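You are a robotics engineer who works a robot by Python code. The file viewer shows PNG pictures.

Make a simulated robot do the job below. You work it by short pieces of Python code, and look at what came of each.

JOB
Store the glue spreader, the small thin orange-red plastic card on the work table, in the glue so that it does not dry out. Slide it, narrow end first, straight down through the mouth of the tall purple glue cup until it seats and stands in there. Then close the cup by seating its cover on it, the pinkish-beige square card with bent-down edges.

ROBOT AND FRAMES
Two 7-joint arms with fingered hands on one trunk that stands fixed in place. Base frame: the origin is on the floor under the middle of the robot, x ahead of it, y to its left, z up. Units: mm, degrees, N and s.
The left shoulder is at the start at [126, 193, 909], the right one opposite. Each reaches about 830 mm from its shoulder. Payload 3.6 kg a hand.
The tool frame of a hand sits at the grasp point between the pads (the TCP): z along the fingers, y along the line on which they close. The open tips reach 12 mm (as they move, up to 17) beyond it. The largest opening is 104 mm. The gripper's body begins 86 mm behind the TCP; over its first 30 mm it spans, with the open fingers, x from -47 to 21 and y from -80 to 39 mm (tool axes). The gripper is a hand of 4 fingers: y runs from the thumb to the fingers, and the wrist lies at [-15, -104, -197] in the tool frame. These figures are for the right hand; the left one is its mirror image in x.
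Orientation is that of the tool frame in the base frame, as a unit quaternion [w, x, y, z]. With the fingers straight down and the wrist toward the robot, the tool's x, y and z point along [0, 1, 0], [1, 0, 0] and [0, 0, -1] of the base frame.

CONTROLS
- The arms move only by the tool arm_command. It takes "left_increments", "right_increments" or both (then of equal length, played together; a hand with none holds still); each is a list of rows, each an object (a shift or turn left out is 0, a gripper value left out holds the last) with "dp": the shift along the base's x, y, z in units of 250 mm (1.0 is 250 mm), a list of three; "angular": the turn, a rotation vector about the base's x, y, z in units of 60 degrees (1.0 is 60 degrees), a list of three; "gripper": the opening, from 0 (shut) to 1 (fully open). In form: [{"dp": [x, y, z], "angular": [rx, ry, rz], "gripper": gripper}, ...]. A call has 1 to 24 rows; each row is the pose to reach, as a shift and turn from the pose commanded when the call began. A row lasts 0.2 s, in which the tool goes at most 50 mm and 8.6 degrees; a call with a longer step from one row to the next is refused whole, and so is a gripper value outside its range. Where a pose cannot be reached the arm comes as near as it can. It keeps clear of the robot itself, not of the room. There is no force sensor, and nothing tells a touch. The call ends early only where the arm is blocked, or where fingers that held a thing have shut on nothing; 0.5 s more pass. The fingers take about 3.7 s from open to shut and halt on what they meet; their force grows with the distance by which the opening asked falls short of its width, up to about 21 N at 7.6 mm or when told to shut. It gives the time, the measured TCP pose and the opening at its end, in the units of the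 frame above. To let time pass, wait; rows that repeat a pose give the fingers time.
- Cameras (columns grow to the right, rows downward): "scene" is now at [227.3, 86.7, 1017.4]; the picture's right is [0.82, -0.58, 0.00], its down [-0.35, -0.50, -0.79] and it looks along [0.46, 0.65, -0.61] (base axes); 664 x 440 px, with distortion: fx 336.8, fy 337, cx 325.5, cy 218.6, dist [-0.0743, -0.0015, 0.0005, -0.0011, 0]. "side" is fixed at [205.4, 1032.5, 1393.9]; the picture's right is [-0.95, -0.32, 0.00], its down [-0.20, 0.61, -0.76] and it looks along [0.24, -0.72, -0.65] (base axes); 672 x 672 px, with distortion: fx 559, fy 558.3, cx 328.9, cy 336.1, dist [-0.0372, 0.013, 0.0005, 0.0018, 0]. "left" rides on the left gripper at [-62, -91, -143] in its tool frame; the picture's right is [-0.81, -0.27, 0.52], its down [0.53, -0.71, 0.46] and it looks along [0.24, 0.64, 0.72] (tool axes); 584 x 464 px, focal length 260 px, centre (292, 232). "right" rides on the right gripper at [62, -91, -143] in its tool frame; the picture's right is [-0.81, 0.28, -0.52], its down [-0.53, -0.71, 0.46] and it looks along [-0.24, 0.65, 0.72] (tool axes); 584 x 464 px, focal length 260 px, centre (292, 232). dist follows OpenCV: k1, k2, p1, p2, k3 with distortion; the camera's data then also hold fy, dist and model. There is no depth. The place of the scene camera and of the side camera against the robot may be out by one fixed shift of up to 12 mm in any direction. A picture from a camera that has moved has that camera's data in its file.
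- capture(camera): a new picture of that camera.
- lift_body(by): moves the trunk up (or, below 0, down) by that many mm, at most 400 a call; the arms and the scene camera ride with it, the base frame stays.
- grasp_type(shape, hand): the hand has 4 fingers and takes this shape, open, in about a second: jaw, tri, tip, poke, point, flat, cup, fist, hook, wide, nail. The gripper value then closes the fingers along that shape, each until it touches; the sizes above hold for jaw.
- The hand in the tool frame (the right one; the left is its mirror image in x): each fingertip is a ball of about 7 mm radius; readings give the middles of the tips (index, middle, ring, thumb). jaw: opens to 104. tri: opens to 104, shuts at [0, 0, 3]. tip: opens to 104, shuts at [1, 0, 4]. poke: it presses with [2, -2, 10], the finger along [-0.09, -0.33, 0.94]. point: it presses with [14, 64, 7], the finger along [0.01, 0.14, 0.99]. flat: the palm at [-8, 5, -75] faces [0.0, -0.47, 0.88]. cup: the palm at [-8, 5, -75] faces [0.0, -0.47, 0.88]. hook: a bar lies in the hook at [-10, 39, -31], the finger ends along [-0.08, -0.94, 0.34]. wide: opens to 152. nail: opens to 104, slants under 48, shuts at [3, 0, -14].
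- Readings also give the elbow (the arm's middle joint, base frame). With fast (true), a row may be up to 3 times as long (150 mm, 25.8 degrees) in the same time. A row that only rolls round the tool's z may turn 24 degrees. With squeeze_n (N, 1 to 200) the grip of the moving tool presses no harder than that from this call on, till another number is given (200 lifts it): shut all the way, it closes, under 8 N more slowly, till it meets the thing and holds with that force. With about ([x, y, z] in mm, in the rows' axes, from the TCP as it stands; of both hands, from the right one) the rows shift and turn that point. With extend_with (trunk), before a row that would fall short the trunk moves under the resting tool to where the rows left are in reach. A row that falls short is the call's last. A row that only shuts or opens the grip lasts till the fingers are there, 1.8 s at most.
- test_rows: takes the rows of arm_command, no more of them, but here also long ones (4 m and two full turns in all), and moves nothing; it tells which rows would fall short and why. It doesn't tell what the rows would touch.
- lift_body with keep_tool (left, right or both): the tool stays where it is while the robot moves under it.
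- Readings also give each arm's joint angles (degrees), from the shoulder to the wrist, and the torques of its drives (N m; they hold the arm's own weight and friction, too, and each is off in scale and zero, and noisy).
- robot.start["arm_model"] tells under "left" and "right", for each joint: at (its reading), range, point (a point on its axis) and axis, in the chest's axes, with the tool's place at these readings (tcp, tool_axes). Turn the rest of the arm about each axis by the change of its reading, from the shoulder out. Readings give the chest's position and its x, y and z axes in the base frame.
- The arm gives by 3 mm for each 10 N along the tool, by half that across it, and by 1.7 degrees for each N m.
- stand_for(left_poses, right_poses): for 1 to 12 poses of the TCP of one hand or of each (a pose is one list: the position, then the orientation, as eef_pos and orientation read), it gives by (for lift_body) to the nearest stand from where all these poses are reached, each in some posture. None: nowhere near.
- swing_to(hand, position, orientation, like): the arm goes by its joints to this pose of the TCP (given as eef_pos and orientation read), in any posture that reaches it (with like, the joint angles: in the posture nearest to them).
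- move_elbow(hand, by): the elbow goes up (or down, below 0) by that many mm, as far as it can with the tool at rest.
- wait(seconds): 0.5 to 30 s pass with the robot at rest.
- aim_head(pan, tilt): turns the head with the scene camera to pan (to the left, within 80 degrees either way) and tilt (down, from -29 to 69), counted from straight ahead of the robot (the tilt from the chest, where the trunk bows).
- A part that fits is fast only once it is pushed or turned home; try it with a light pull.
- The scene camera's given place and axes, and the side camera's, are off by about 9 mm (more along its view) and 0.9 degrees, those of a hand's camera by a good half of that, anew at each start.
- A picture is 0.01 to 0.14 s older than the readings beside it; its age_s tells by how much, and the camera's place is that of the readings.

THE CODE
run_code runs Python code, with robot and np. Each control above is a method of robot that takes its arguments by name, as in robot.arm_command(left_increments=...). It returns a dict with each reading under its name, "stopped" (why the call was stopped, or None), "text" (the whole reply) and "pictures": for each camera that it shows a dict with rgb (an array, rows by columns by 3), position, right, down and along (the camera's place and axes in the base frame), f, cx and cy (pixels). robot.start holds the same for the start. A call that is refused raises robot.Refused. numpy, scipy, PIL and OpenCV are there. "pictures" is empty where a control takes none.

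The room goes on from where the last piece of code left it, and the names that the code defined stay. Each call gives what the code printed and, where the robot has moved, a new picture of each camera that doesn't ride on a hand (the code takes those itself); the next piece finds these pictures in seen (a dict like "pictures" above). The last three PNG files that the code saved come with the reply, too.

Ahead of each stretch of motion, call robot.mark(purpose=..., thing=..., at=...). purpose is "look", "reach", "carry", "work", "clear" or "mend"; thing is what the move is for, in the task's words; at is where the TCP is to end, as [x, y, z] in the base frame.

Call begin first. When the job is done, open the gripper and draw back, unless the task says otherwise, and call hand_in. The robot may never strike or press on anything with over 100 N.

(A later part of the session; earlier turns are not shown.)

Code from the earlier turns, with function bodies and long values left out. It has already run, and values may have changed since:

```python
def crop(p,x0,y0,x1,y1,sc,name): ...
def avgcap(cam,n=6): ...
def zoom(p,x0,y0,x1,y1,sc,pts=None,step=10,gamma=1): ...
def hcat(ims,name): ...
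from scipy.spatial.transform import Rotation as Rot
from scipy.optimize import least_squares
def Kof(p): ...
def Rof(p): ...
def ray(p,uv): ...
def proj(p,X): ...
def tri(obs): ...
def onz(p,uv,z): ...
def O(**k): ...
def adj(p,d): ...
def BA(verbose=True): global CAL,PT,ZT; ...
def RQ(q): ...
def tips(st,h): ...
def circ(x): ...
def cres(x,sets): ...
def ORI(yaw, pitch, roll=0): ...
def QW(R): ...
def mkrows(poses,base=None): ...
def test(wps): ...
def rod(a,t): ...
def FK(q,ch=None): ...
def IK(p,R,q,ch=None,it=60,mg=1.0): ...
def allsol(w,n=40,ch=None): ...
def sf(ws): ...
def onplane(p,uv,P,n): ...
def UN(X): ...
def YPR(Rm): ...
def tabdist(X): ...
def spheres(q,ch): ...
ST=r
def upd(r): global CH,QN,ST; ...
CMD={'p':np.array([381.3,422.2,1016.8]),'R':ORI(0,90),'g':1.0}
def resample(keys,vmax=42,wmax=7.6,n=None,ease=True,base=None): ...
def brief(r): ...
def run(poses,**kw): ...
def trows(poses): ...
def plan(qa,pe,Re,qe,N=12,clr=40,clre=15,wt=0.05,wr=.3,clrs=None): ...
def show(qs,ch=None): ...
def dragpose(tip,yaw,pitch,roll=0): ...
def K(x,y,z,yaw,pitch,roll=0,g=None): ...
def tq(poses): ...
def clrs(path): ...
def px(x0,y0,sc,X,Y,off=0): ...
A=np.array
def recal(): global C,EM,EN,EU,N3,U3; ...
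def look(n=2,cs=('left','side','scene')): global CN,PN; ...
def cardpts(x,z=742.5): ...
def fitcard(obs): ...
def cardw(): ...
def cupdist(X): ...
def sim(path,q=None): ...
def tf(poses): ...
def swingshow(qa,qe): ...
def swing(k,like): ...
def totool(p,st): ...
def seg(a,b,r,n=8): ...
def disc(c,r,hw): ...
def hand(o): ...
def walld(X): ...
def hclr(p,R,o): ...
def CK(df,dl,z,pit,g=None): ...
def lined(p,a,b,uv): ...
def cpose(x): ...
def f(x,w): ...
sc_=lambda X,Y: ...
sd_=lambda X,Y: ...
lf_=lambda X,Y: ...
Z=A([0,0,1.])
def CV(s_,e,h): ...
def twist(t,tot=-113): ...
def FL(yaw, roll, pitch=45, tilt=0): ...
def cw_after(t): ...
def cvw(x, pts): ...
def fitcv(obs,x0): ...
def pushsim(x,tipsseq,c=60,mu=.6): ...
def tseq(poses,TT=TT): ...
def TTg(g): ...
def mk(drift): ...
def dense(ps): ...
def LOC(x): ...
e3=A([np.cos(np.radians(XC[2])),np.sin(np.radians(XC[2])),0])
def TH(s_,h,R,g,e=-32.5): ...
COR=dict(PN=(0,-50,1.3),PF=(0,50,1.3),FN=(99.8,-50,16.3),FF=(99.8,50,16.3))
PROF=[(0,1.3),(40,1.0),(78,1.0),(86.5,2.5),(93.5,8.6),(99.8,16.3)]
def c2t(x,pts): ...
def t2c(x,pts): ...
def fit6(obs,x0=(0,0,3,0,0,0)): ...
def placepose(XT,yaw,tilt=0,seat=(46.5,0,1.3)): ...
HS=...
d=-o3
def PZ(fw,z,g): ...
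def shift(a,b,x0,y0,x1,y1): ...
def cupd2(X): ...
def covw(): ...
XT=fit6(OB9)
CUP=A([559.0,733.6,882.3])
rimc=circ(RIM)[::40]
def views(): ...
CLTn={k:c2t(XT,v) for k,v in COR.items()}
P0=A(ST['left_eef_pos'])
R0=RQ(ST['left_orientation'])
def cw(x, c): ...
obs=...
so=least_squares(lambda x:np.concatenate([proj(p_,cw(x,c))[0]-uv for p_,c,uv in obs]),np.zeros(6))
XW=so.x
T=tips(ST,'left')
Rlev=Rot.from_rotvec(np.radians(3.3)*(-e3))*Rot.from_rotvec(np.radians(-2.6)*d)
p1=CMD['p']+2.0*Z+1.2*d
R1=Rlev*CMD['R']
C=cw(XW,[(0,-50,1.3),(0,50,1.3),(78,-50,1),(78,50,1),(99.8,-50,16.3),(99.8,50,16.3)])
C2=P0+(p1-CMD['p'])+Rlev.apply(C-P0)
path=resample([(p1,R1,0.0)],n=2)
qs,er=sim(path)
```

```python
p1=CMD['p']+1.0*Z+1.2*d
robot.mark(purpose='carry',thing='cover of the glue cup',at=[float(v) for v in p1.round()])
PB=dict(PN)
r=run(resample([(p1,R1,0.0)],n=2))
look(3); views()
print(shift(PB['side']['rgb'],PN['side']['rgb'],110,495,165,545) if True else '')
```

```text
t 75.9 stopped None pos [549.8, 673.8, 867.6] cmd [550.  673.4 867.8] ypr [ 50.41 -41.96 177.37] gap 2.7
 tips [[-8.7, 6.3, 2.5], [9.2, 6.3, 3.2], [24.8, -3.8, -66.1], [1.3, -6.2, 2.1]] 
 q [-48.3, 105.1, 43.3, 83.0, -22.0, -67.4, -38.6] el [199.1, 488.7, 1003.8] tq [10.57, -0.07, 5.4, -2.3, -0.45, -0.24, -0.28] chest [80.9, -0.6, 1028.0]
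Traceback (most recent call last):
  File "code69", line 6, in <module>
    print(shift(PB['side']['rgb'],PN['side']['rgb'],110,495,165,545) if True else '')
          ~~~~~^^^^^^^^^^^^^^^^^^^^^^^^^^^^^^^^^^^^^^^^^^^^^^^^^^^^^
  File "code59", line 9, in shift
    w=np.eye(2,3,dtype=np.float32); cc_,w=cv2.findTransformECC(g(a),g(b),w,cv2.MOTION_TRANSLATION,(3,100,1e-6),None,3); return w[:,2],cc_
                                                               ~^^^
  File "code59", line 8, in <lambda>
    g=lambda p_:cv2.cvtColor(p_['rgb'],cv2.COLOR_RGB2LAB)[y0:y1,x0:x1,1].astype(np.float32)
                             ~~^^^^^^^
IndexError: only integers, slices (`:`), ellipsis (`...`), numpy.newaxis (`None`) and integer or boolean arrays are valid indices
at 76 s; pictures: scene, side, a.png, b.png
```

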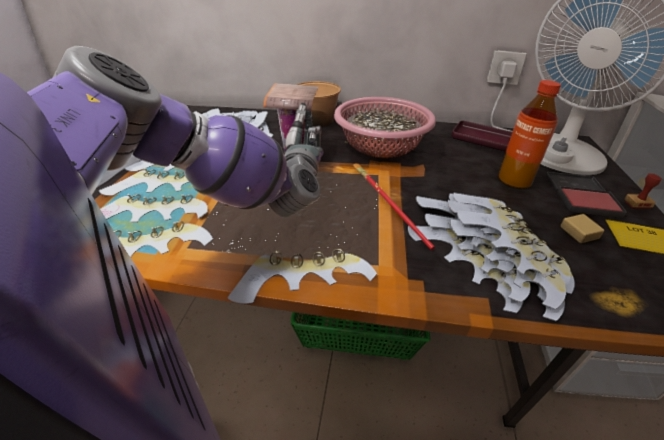

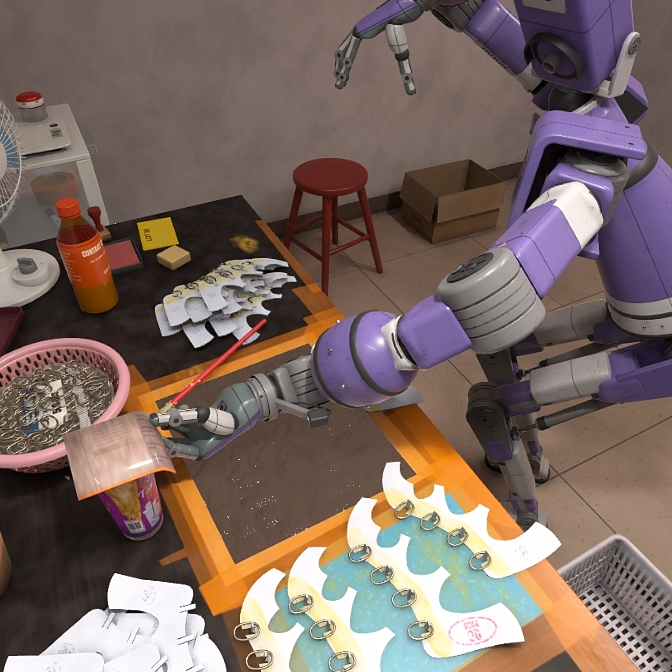

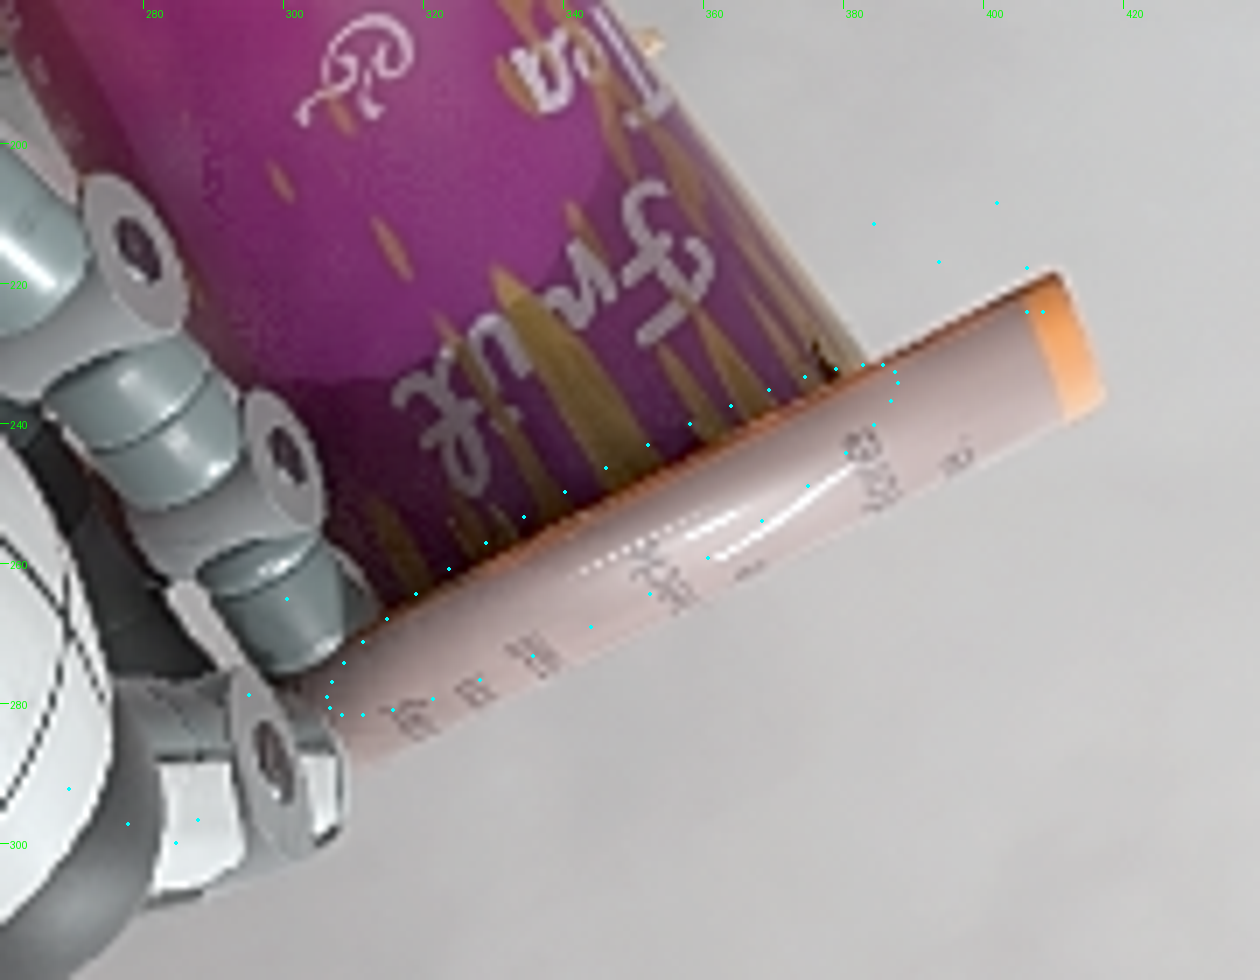

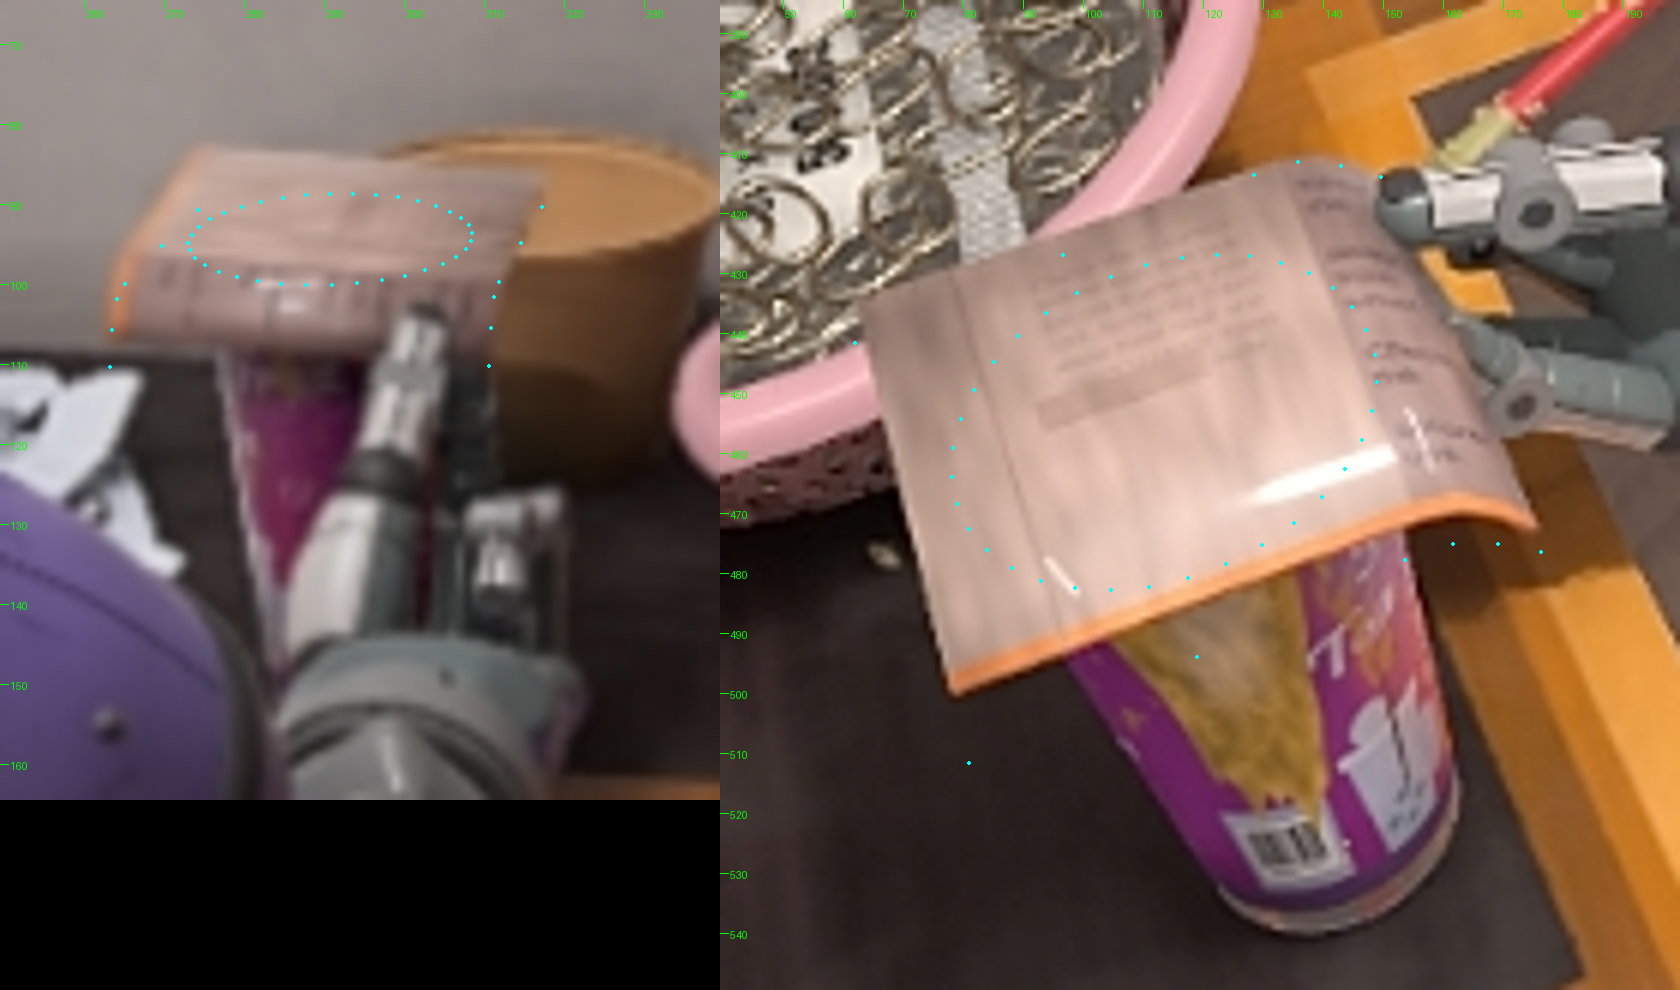

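```python
print(shift(PB['side'],PN['side'],110,495,165,545))
sd=lambda X,Y:(40+(X-720)/6-.5,385+Y/6-.5); sc_=lambda X,Y:(250+X/8-.5,65+Y/8-.5); lf=lambda X,Y:(260+X/7-.5,180+Y/7-.5)
def fitw(obs):
    so=least_squares(lambda x:np.concatenate([proj(p_,cw(x,c))[0]-uv for p_,c,uv in obs]),np.zeros(6)); print(so.x,so.fun); return so.x
XW2=fitw([(CN['side'],(0,50,1.3),sd(858,303)),(CN['side'],(0,-50,1.3),sd(953,697)),(CN['side'],(99.8,-50,16.3),sd(1538,528)),
(CN['scene'],(0,-50,1.3),sc_(195,146)),(CN['scene'],(0,50,1.3),sc_(545,176)),(CN['scene'],(99.8,-50,16.3),sc_(106,338)),(CN['left'],(99.8,-50,16.3),lf(1058,270))])
C2=cw(XW2,[(0,-50,1.3),(0,50,1.3),(78,-50,1),(78,50,1),(99.8,-50,16.3),(99.8,50,16.3)]);print(np.c_[(C2-CUP)@d,(C2-CUP)@e3,(C2-CUP)@Z])
```

```text
(array([ 0.07, -0.07], dtype=float32), 0.9734044705306979)
[-4.44  1.06  4.14 -0.55 -2.56  2.35] [-0.29 -0.05 -0.29 -0.31  0.32  0.32 -0.13  0.57 -0.24  0.16 -0.55  0.26 -0.08  0.24]
[[ 46.02 -48.29   8.42]
 [ 44.99  51.62   4.32]
 [-31.91 -49.22   5.24]
 [-32.94  50.69   1.15]
 [-53.   -50.1  -11.01]
 [-54.02  49.81 -15.1 ]]
at 76 s; pictures: none, as the robot has not moved
```

```python
pa=CMD['p']+1.0*Z; Ra=CMD['R']
pb=pa-7*d-9*Z; pc=pb-14*d-2*Z
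robot.mark(purpose='clear',thing='cover of the glue cup',at=[float(v) for v in pc.round()])
path=[(pa,Ra,0.065),(pa-2.2*d-2.7*Z,Ra,0.065),(pb,Ra,0.065),(pc,Ra,0.065)]
QN=A(ST['left_joint angles'],float); qs,er=sim(path); show(qs)
for p_,R_,g_ in path:
    H=hand(2.2); W=p_+R_.apply(H[:,:3]); print((cupd2(W)-H[:,3]).min())
r=run(path[:1])
look(3); views(); print(shift(PB['side'],PN['side'],110,495,165,545))
```

```text
[-48. 105.  43.  83. -22. -67. -38.] [550. 673. 869.] [ 51. -42. 177.] el [ 200.  487. 1003.] wr [420. 499. 815.] clr 24.0 56.0
[-49. 105.  43.  83. -22. -68. -38.] [549. 672. 866.] [ 51. -42. 177.] el [ 201.  487. 1002.] wr [419. 498. 812.] clr 21.0 54.0
[-50. 106.  43.  83. -22. -69. -37.] [545. 668. 860.] [ 51. -42. 177.] el [ 201.  487. 1001.] wr [415. 494. 806.] clr 15.0 49.0
[-49. 104.  43.  87. -23. -71. -39.] [536. 658. 858.] [ 51. -42. 177.] el [ 194.  490. 1001.] wr [406. 484. 804.] clr 13.0 47.0
3.057497237492818
5.218064093386971
10.04120566666888
23.305365314877257
t 76.6 stopped None pos [549.6, 674.1, 869.4] cmd [550.  673.4 868.8] ypr [ 50.36 -42.06 177.41] gap 4.6
 tips [[-7.5, 8.1, 3.0], [8.9, 8.6, 3.1], [24.8, -3.8, -66.1], [0.8, -7.6, 1.8]] 
 q [-48.1, 105.0, 43.4, 83.1, -22.1, -67.3, -38.9] el [199.2, 491.6, 1003.5] tq [10.71, -0.37, 5.13, -3.42, -0.66, -0.34, -0.31] chest [81.0, -0.5, 1028.0]
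(array([ 0.11, -0.07], dtype=float32), 0.9727196892774584)
at 77 s; pictures: scene, side, a.png, b.png
```

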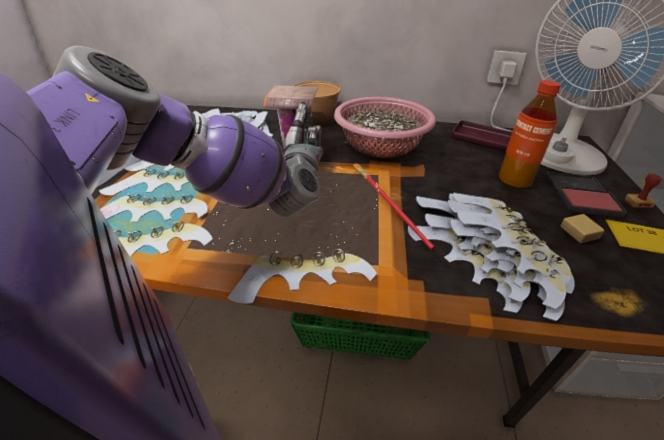

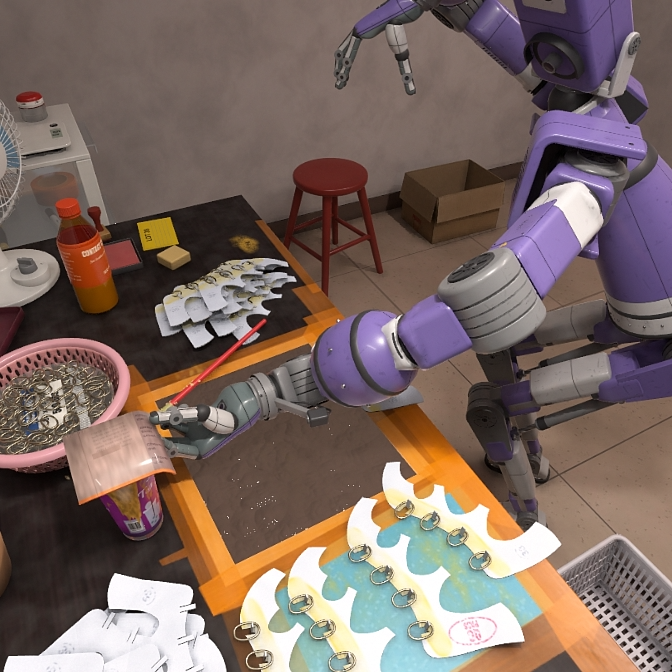

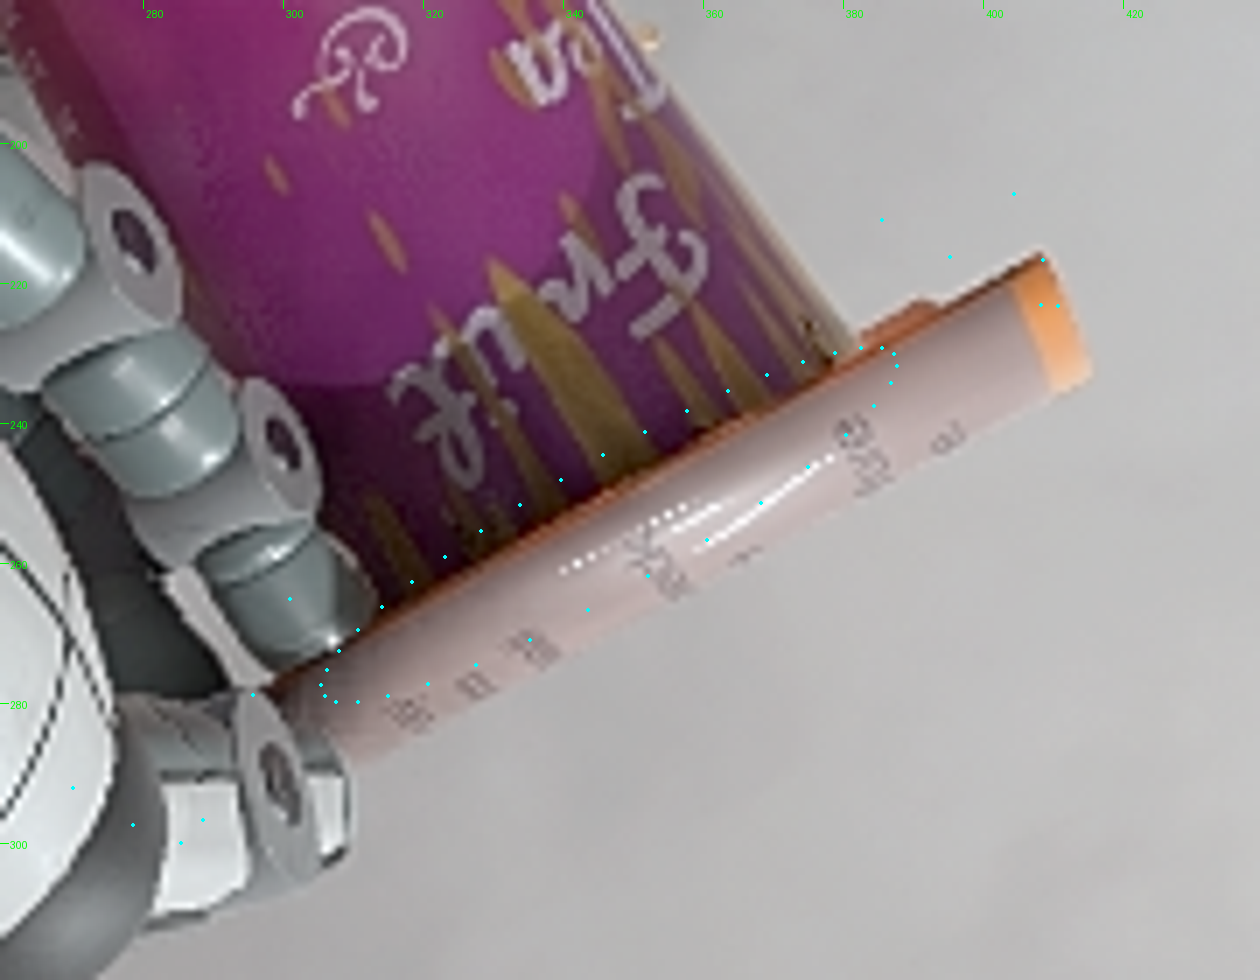

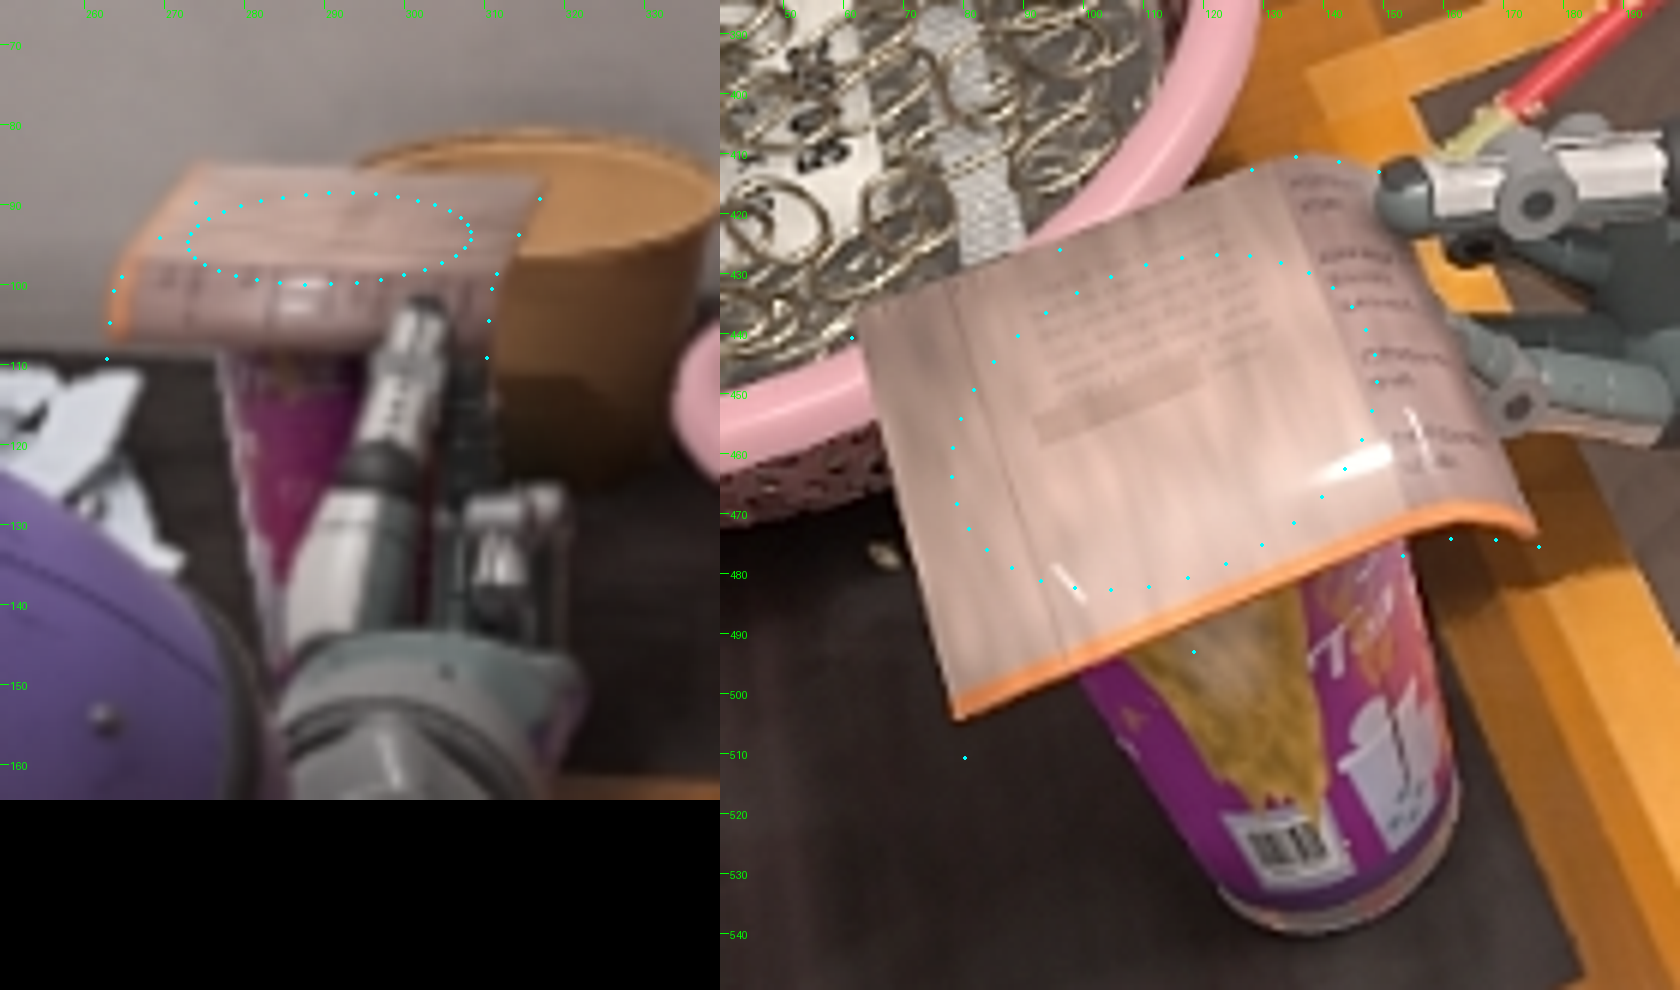

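```python
XW3=fitw([(CN['side'],(0,50,1.3),sd(853,308)),(CN['side'],(0,-50,1.3),sd(956,722)),(CN['side'],(99.8,-50,16.3),sd(1538,536)),
(CN['scene'],(0,-50,1.3),sc_(193,164)),(CN['scene'],(0,50,1.3),sc_(543,177)),(CN['scene'],(99.8,-50,16.3),sc_(106,342)),(CN['left'],(99.8,-50,16.3),lf(1043,251)),(CN['left'],(0,-50,1.3),lf(918,298))])
C2=cw(XW3,[(0,-50,1.3),(0,50,1.3),(78,-50,1),(78,50,1),(99.8,-50,16.3),(99.8,50,16.3)]);print(np.c_[(C2-CUP)@d,(C2-CUP)@e3,(C2-CUP)@Z])
T=tips(ST,'left'); print(np.c_[(T-CUP)@d,(T-CUP)@e3,(T-CUP)@Z])
CU=A(CUP)
def W_(dd,ee,zz): return CU+dd*d+ee*e3+zz*Z
print((pc-CU)@d,(pc-CU)@e3,(pc-CU)@Z)
for pitch in (70,75,80,85):
  for yaw in (40,48,56):
    print(pitch,yaw,robot.stand_for(left_poses=[list(map(float,W_(0,0,zz)))+list(map(float,np.roll(ORI(yaw,pitch).as_quat(),1))) for zz in (5,40)])['text'][:100])
```

```text
[-3.26  1.13  3.52 -0.25 -0.13 -0.01] [-0.52  0.07 -0.39 -1.21 -0.11 -1.17  0.24  0.23 -0.03  0.07 -0.15 -0.06  0.35 -0.73  0.17 -0.87]
[[ 47.08 -48.53   3.63]
 [ 46.4   51.47   3.64]
 [-30.92 -49.06   3.75]
 [-31.6   50.94   3.76]
 [-52.69 -49.21 -11.6 ]
 [-53.37  50.79 -11.59]]
[[ -42.99   25.28  -17.15]
 [ -42.45   41.67  -16.9 ]
 [-101.96   59.32  -53.53]
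 [ -54.34   33.3    -6.03]]
-71.86627766333693 33.50578501778137 -24.5442023975977
70 40 by: 0.0
70 48 by: 0.0
70 56 by: 0.0
75 40 by: 0.0
75 48 by: 0.0
75 56 by: 0.0
80 40 by: None
80 48 by: None
80 56 by: None
85 40 by: None
85 48 by: None
85 56 by: None
at 77 s; pictures: scene, side
```

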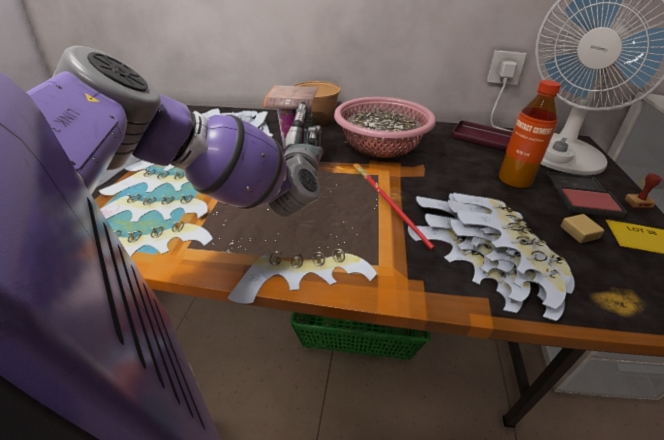

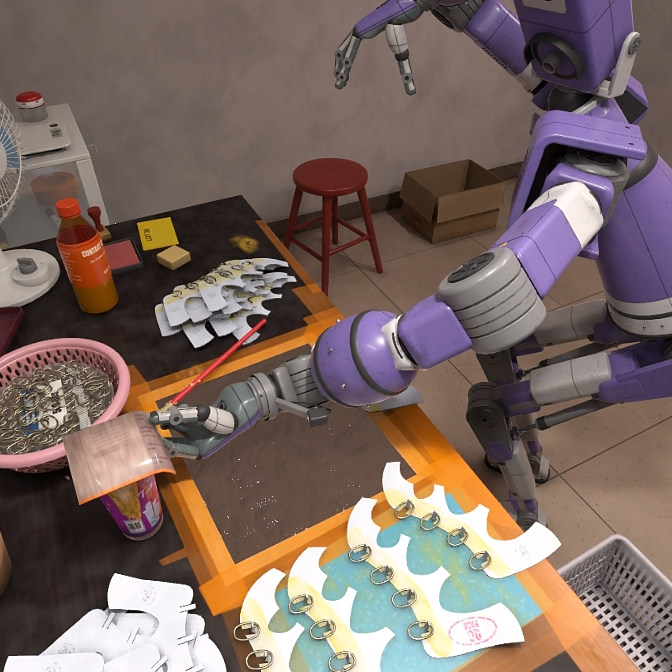

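```python
Ra=CMD['R']; pa=CMD['p'].copy()
wd=[(pa-2.2*d-2.7*Z,Ra,0.065),(pa-8*d-8.5*Z,Ra,0.065),(pa-23*d-10*Z,Ra,0.065),(pa-42*d-6*Z,Ra,0.065)]
RP=ORI(48,74)
rv=(RP*Ra.inv()).as_rotvec(); print(np.degrees(np.linalg.norm(rv)),rv/np.linalg.norm(rv),d)
if rv@d>0: rv=rv-2*np.pi*rv/np.linalg.norm(rv)
Rt=lambda t:Rot.from_rotvec(rv*t)*Ra
base=dict(p=wd[-1][0],R=Ra,g=0.065)
keys=[(W_(-108,32,12),Rt(.2),0.05),(W_(-105,27,42),Rt(.42),0.03),(W_(-75,17,56),Rt(.65),0.0),(W_(-28,5,48),Rt(.86),0.0),(W_(-1,0,34),RP,0.0)]
rl=resample(keys,base=base,n=24,wmax=7.6); print(len(rl))
QN=A(ST['left_joint angles'],float); qs,er=sim(wd+rl); show(qs); print(er)
CP=cw(XW3,[(s,e,np.interp(s,*zip(*PROF))) for s in np.linspace(0,99.8,51) for e in np.linspace(-50,50,41)])
from scipy.spatial import cKDTree
kt=cKDTree(CP)
for p_,R_,g_ in wd+rl:
    H=hand(2.2*g_/.065); W=p_+R_.apply(H[:,:3]); H2=A(HS); W2=p_+R_.apply(H2[:,:3])
    print(round((kt.query(W)[0]-H[:,3]).min(),1),round((kt.query(W2)[0]-H2[:,3]).min(),1),end=' | ')
print(tf(wd+rl))
```

```text
177.79458731304913 [-0.64 -0.72  0.27] [ 0.67  0.74 -0.  ]
24
[-49. 105.  43.  83. -22. -68. -38.] [549. 672. 866.] [ 51. -42. 177.] el [ 201.  488. 1002.] wr [419. 498. 812.] clr 21.0 54.0
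[-49. 105.  43.  84. -22. -69. -38.] [545. 667. 860.] [ 51. -42. 177.] el [ 200.  488. 1001.] wr [415. 493. 806.] clr 16.0 49.0
[-49. 104.  43.  88. -23. -72. -39.] [535. 656. 859.] [ 51. -42. 177.] el [ 192.  490. 1001.] wr [405. 482. 805.] clr 14.0 48.0
[-48. 101.  43.  93. -24. -74. -42.] [522. 642. 863.] [ 51. -42. 177.] el [ 178.  494. 1002.] wr [392. 468. 809.] clr 18.0 51.0
[-47. 101.  44.  95. -22. -76. -40.] [520. 640. 867.] [ 56. -42. 172.] el [ 180.  494. 1003.] wr [397. 461. 815.] clr 24.0 56.0
[-47. 102.  46.  96. -18. -79. -36.] [517. 637. 874.] [ 64. -40. 162.] el [ 181.  494. 1005.] wr [405. 449. 827.] clr 36.0 65.0
[-46. 102.  48.  98. -15. -81. -32.] [514. 634. 881.] [ 72. -37. 153.] el [ 183.  493. 1007.] wr [413. 439. 840.] clr 48.0 76.0
[-45. 102.  50.  99. -11. -83. -29.] [512. 632. 887.] [ 79. -34. 145.] el [ 185.  493. 1009.] wr [422. 430. 855.] clr 61.0 88.0
[-44. 102.  53. 100.  -8. -84. -25.] [511. 632. 894.] [ 85. -30. 138.] el [ 188.  492. 1012.] wr [432. 424. 870.] clr 74.0 100.0
[-44. 103.  55. 100.  -4. -86. -21.] [510. 632. 900.] [ 90. -26. 131.] el [ 191.  491. 1014.] wr [441. 420. 887.] clr 85.0 113.0
[-42. 103.  57.  99.   0. -86. -18.] [510. 633. 907.] [ 94. -21. 126.] el [ 193.  491. 1018.] wr [450. 417. 906.] clr 94.0 128.0
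[-41. 103.  60.  99.   4. -87. -14.] [509. 634. 913.] [ 98. -15. 120.] el [ 193.  490. 1021.] wr [457. 417. 927.] clr 104.0 145.0
[-40. 103.  62.  99.   8. -87. -11.] [509. 635. 919.] [101.  -9. 116.] el [ 193.  490. 1024.] wr [462. 418. 947.] clr 115.0 160.0
[-39. 103.  64.  98.  11. -87.  -7.] [509. 637. 924.] [104.  -3. 111.] el [ 192.  491. 1026.] wr [466. 421. 965.] clr 125.0 175.0
[-38. 103.  66.  97.  14. -86.  -3.] [510. 640. 927.] [106.   3. 107.] el [ 192.  490. 1029.] wr [470. 426. 982.] clr 136.0 188.0
[-37. 103.  68.  95.  17. -86.   1.] [511. 644. 931.] [108.   9. 103.] el [ 192.  490. 1031.] wr [474. 434. 999.] clr 148.0 201.0
[-37. 103.  71.  93.  21. -84.   4.] [514. 650. 934.] [109.  15.  99.] el [ 192.  490. 1034.] wr [ 477.  445. 1017.] clr 162.0 212.0
[-36. 103.  73.  90.  24. -82.   8.] [517. 656. 937.] [110.  22.  95.] el [ 191.  490. 1036.] wr [ 479.  458. 1034.] clr 176.0 222.0
[-35. 103.  74.  87.  28. -80.  11.] [520. 663. 938.] [110.  29.  92.] el [ 190.  491. 1037.] wr [ 479.  473. 1049.] clr 189.0 231.0
[-35. 102.  76.  84.  31. -78.  14.] [523. 670. 938.] [110.  35.  88.] el [ 189.  491. 1038.] wr [ 477.  489. 1061.] clr 201.0 238.0
[-35. 102.  77.  81.  35. -75.  17.] [528. 679. 937.] [109.  42.  83.] el [ 188.  491. 1039.] wr [ 476.  507. 1070.] clr 211.0 239.0
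[-35. 102.  79.  77.  38. -71.  20.] [533. 688. 936.] [108.  48.  78.] el [ 189.  491. 1040.] wr [ 474.  526. 1078.] clr 212.0 240.0
[-35. 103.  80.  72.  42. -68.  23.] [538. 698. 933.] [105.  55.  72.] el [ 190.  490. 1041.] wr [ 471.  546. 1083.] clr 212.0 240.0
[-35. 103.  81.  68.  46. -64.  25.] [543. 707. 931.] [100.  61.  64.] el [ 191.  490. 1041.] wr [ 466.  565. 1087.] clr 211.0 240.0
[-36. 103.  82.  64.  50. -61.  27.] [547. 715. 928.] [93. 66. 53.] el [ 191.  490. 1040.] wr [ 461.  584. 1088.] clr 209.0 240.0
[-37. 103.  83.  60.  54. -57.  29.] [552. 722. 924.] [80. 71. 37.] el [ 191.  490. 1039.] wr [ 454.  602. 1086.] clr 206.0 239.0
[-38. 103.  84.  57.  59. -53.  32.] [556. 729. 919.] [61. 74. 15.] el [ 192.  490. 1038.] wr [ 448.  619. 1081.] clr 201.0 237.0
[-39. 103.  85.  55.  62. -51.  33.] [558. 733. 916.] [48. 74.  0.] el [ 192.  490. 1036.] wr [ 444.  628. 1077.] clr 198.0 236.0
0.09607163623642444
-2.3 42.2 | 1.6 48.0 | 12.7 52.3 | 26.6 57.1 | 27.9 54.7 | 30.6 50.7 | 32.1 47.6 | 34.1 45.1 | 36.2 43.1 | 38.1 41.9 | 39.8 42.9 | 42.0 45.9 | 43.9 50.3 | 45.9 54.2 | 47.2 57.5 | 46.9 59.9 | 46.3 62.3 | 45.2 65.0 | 43.8 68.0 | 42.4 70.6 | 40.4 72.2 | 36.5 73.7 | 33.5 74.3 | 31.7 73.9 | 29.8 69.1 | 25.6 63.6 | 20.5 57.6 | 17.5 54.1 | every row is in reach
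at 77 s; pictures: scene, side
```

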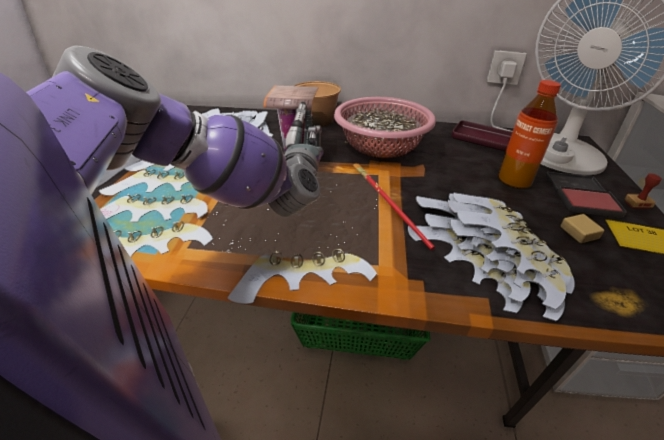

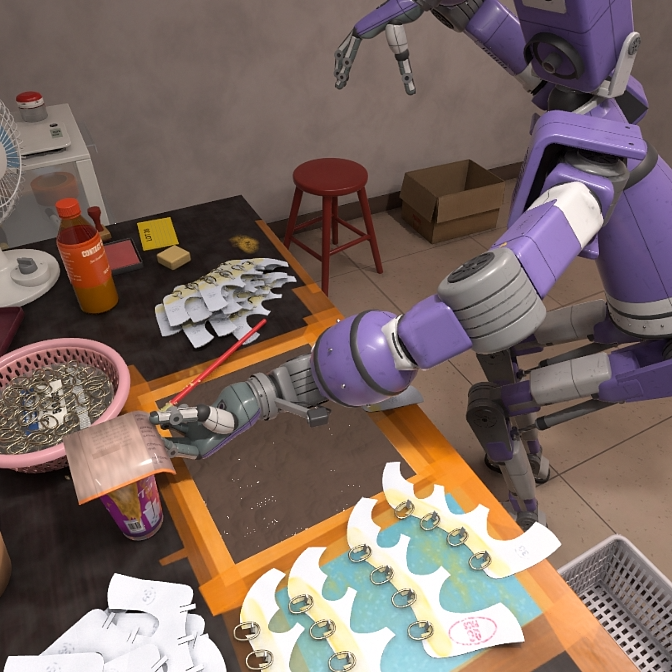

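```python
wd=[(pa-2.6*d-2.2*Z,Ra,0.065),(pa-8*d-8.2*Z,Ra,0.065),(pa-23*d-10*Z,Ra,0.065),(pa-42*d-6*Z,Ra,0.065)]
robot.mark(purpose='clear',thing='cover of the glue cup',at=[float(v) for v in wd[-1][0].round()])
PB2=dict(PN)
r=run(wd)
look(3)
CWp=cw(XW3,[(s,e,h) for e in(-50,50) for s,h in PROF])
def views2():
    zoom(CN['left'],260,150,440,320,6,step=20,pts=proj(CN['left'],np.r_[CWp,rimc]),gamma=.75).save('a.png')
    hcat([zoom(CN['scene'],250,65,340,165,8,pts=proj(CN['scene'],np.r_[CWp,rimc])),zoom(CN['side'],40,385,200,550,6,pts=proj(CN['side'],np.r_[CWp,rimc]),gamma=.85)],'b.png')
views2(); print(shift(PB['side'],PN['side'],110,500,165,545), shift(PB2['side'],PN['side'],55,410,140,510))
```

```text
t 77.8 stopped None pos [521.9, 643.9, 863.9] cmd [522.  642.1 862.8] ypr [ 50.27 -41.93 177.5 ] gap 6.2
 tips [[-8.9, 9.3, 4.0], [9.2, 9.9, 2.8], [24.7, -6.5, -55.9], [0.5, -11.1, 3.0]] 
 q [-46.8, 100.7, 42.2, 93.7, -23.9, -74.0, -42.0] el [175.8, 494.7, 1005.6] tq [9.1, 1.23, 5.47, -3.02, -0.78, -0.43, -0.26] chest [81.0, -0.5, 1028.0]
(array([ 0.09, -0.07], dtype=float32), 0.9787734432000957) (array([0.13, 0.53], dtype=float32), 0.9449870828441381)
at 78 s; pictures: scene, side, a.png, b.png
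```

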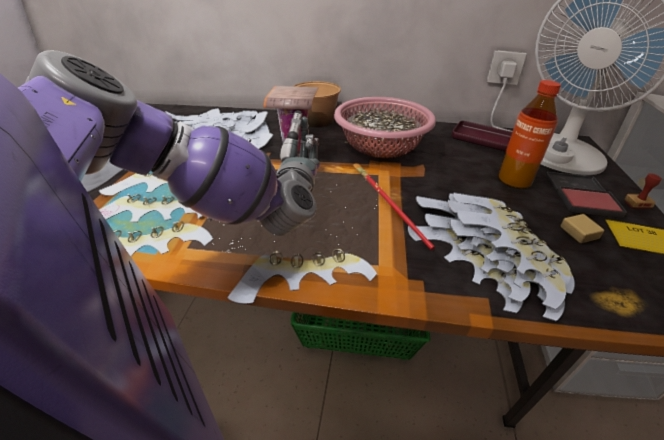

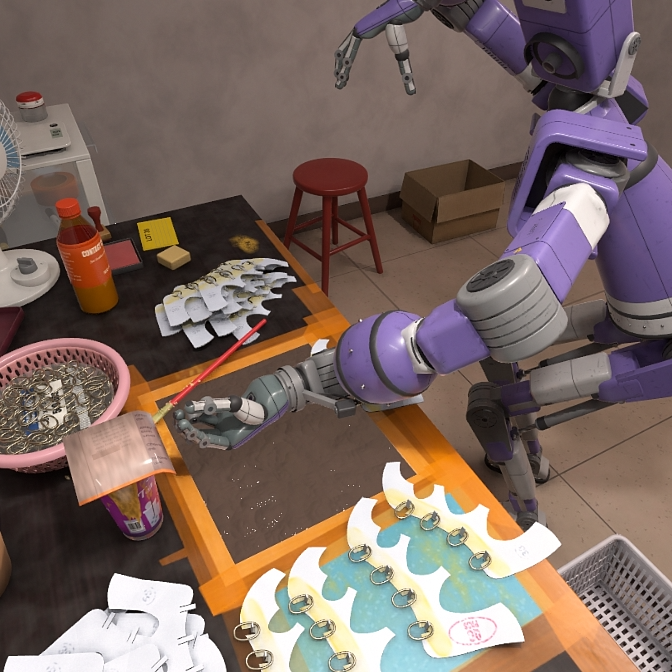

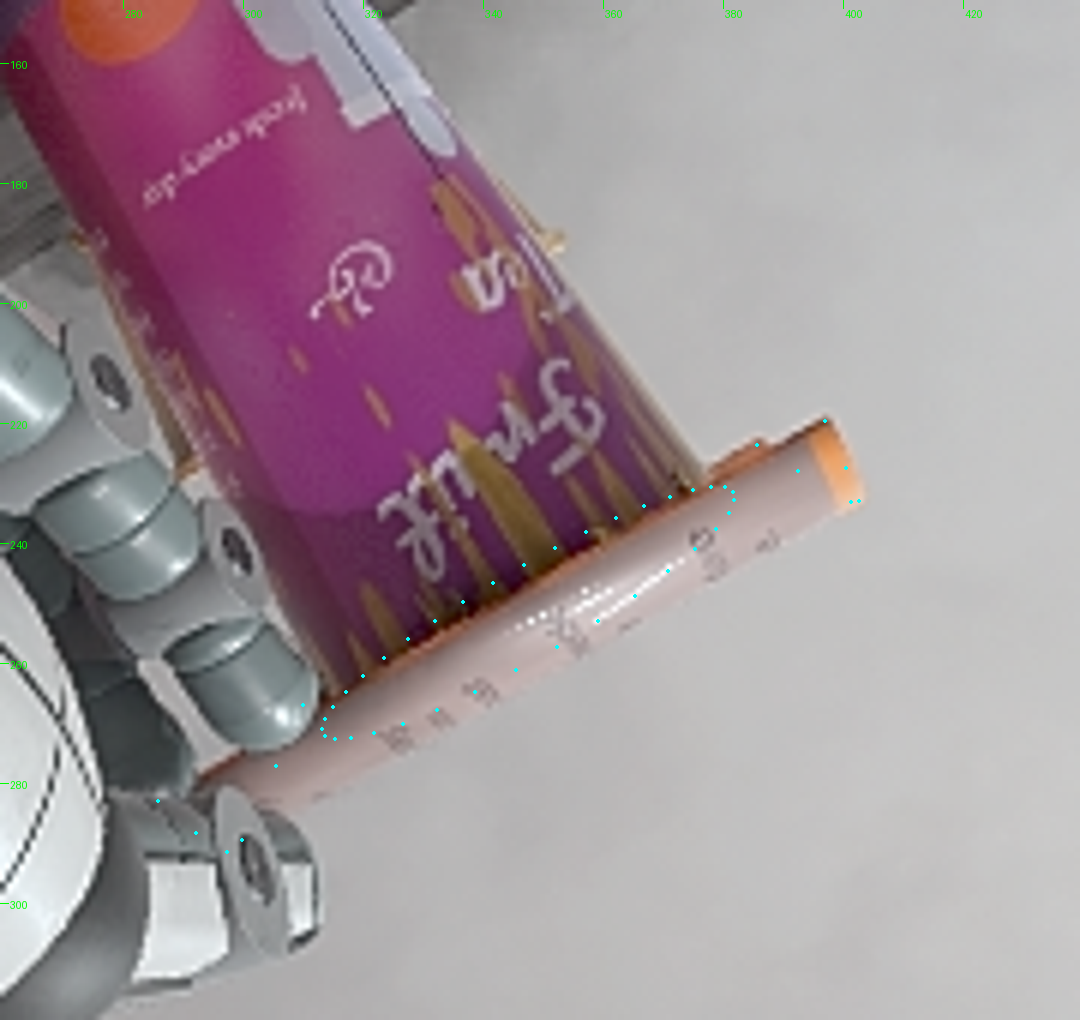

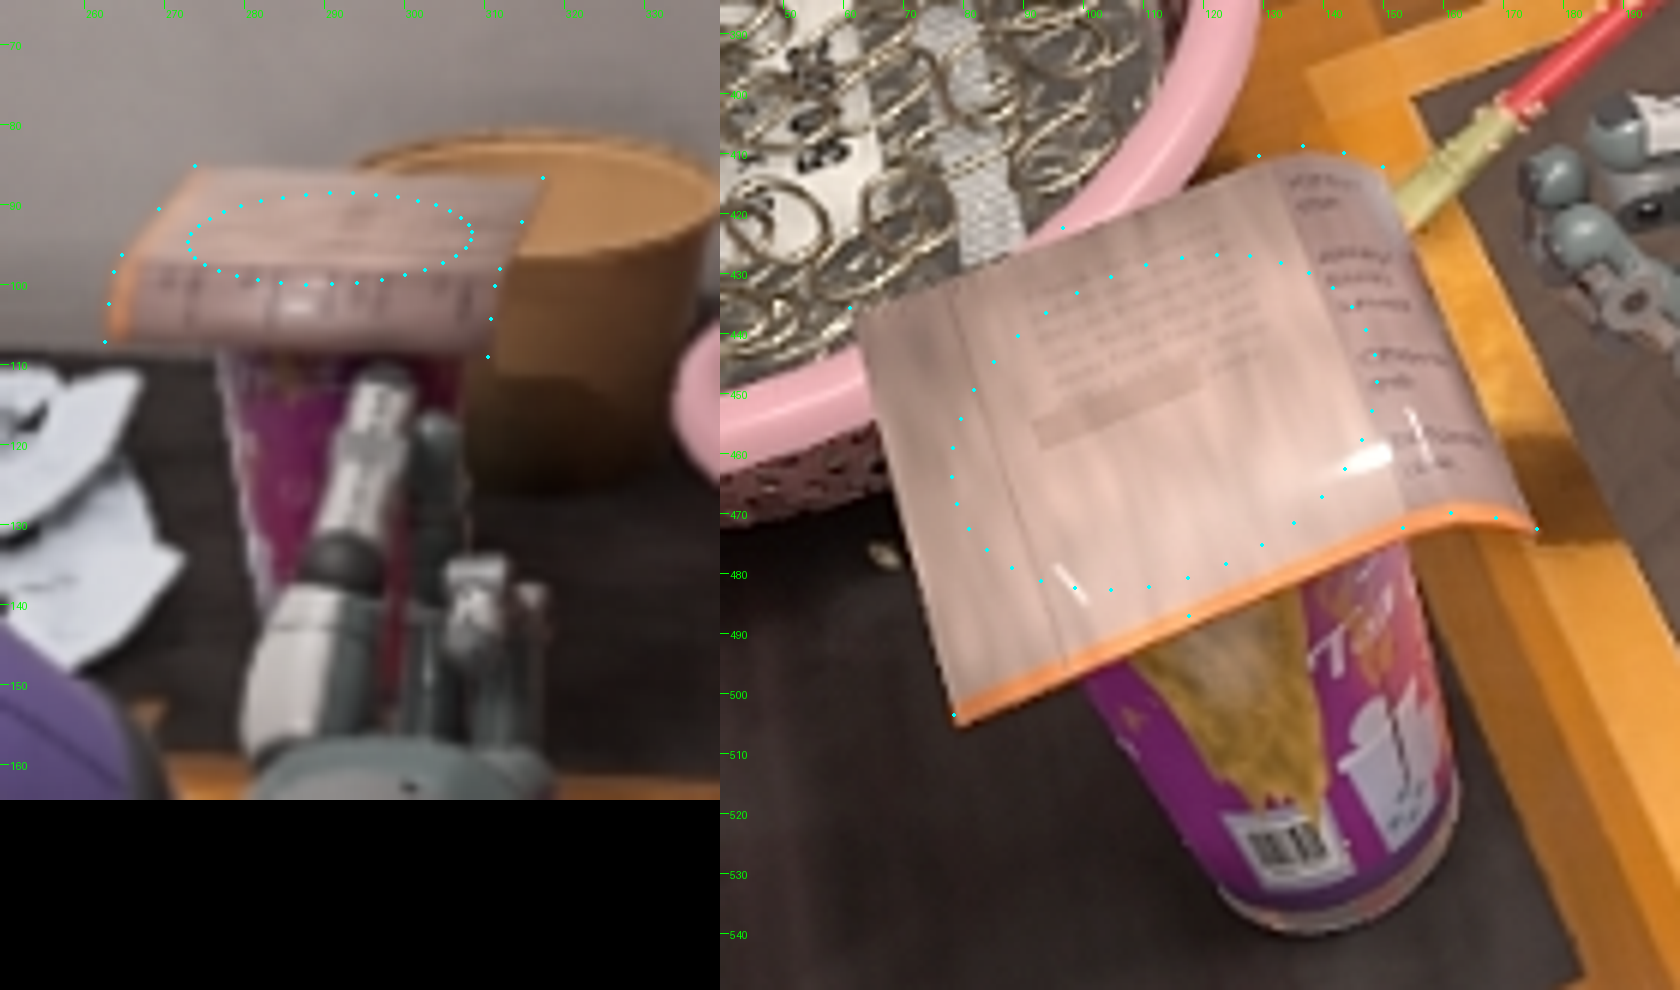

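```python
keys=[(W_(-106,32,12),Rt(.2),0.065),(W_(-102,27,42),Rt(.42),0.03),(W_(-72,17,55),Rt(.65),0.0),(W_(-25,5,46),Rt(.86),0.0),(W_(3,0,30),RP,0.0)]
rl=resample(keys,n=24,wmax=7.6); print(len(rl),tf(rl))
robot.mark(purpose='reach',thing='cover of the glue cup',at=[float(v) for v in rl[-1][0].round()])
PB2=dict(PN)
r=run(rl)
look(3)
def views2():
    zoom(CN['left'],200,130,420,350,5,step=20,pts=proj(CN['left'],np.r_[CWp,rimc]),gamma=.85).save('a.png')
    hcat([zoom(CN['scene'],250,55,340,165,8,pts=proj(CN['scene'],np.r_[CWp,rimc])),zoom(CN['side'],40,385,200,550,6,pts=proj(CN['side'],np.r_[CWp,rimc]),gamma=.85)],'b.png')
views2(); print(shift(PB['side'],PN['side'],110,500,165,545))
T=tips(ST,'left'); print(np.c_[(T-CUP)@d,(T-CUP)@e3,(T-CUP)@Z])
```

```text
24 every row is in reach
t 83.1 stopped None pos [560.7, 735.0, 912.5] cmd [561.  735.8 912.3] ypr [48.02 73.99 -0.1 ] gap 0.0
 tips [[-9.0, 4.5, 3.9], [9.5, 3.7, 4.2], [24.7, -6.1, -60.7], [0.3, -3.9, 2.9]] 
 q [-34.9, 103.5, 77.4, 53.3, 64.6, -49.0, 32.9] el [196.7, 490.1, 1042.8] tq [11.77, 4.49, 5.4, -0.95, -0.37, 1.15, -0.18] chest [81.1, -0.5, 1028.0]
(array([ 0.06, -0.07], dtype=float32), 0.97081904484481)
[[  7.57   9.34  27.7 ]
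 [  6.9   -9.16  27.18]
 [-20.42 -24.41  86.85]
 [ -0.77   0.03  26.34]]
at 83 s; pictures: scene, side, a.png, b.png
```

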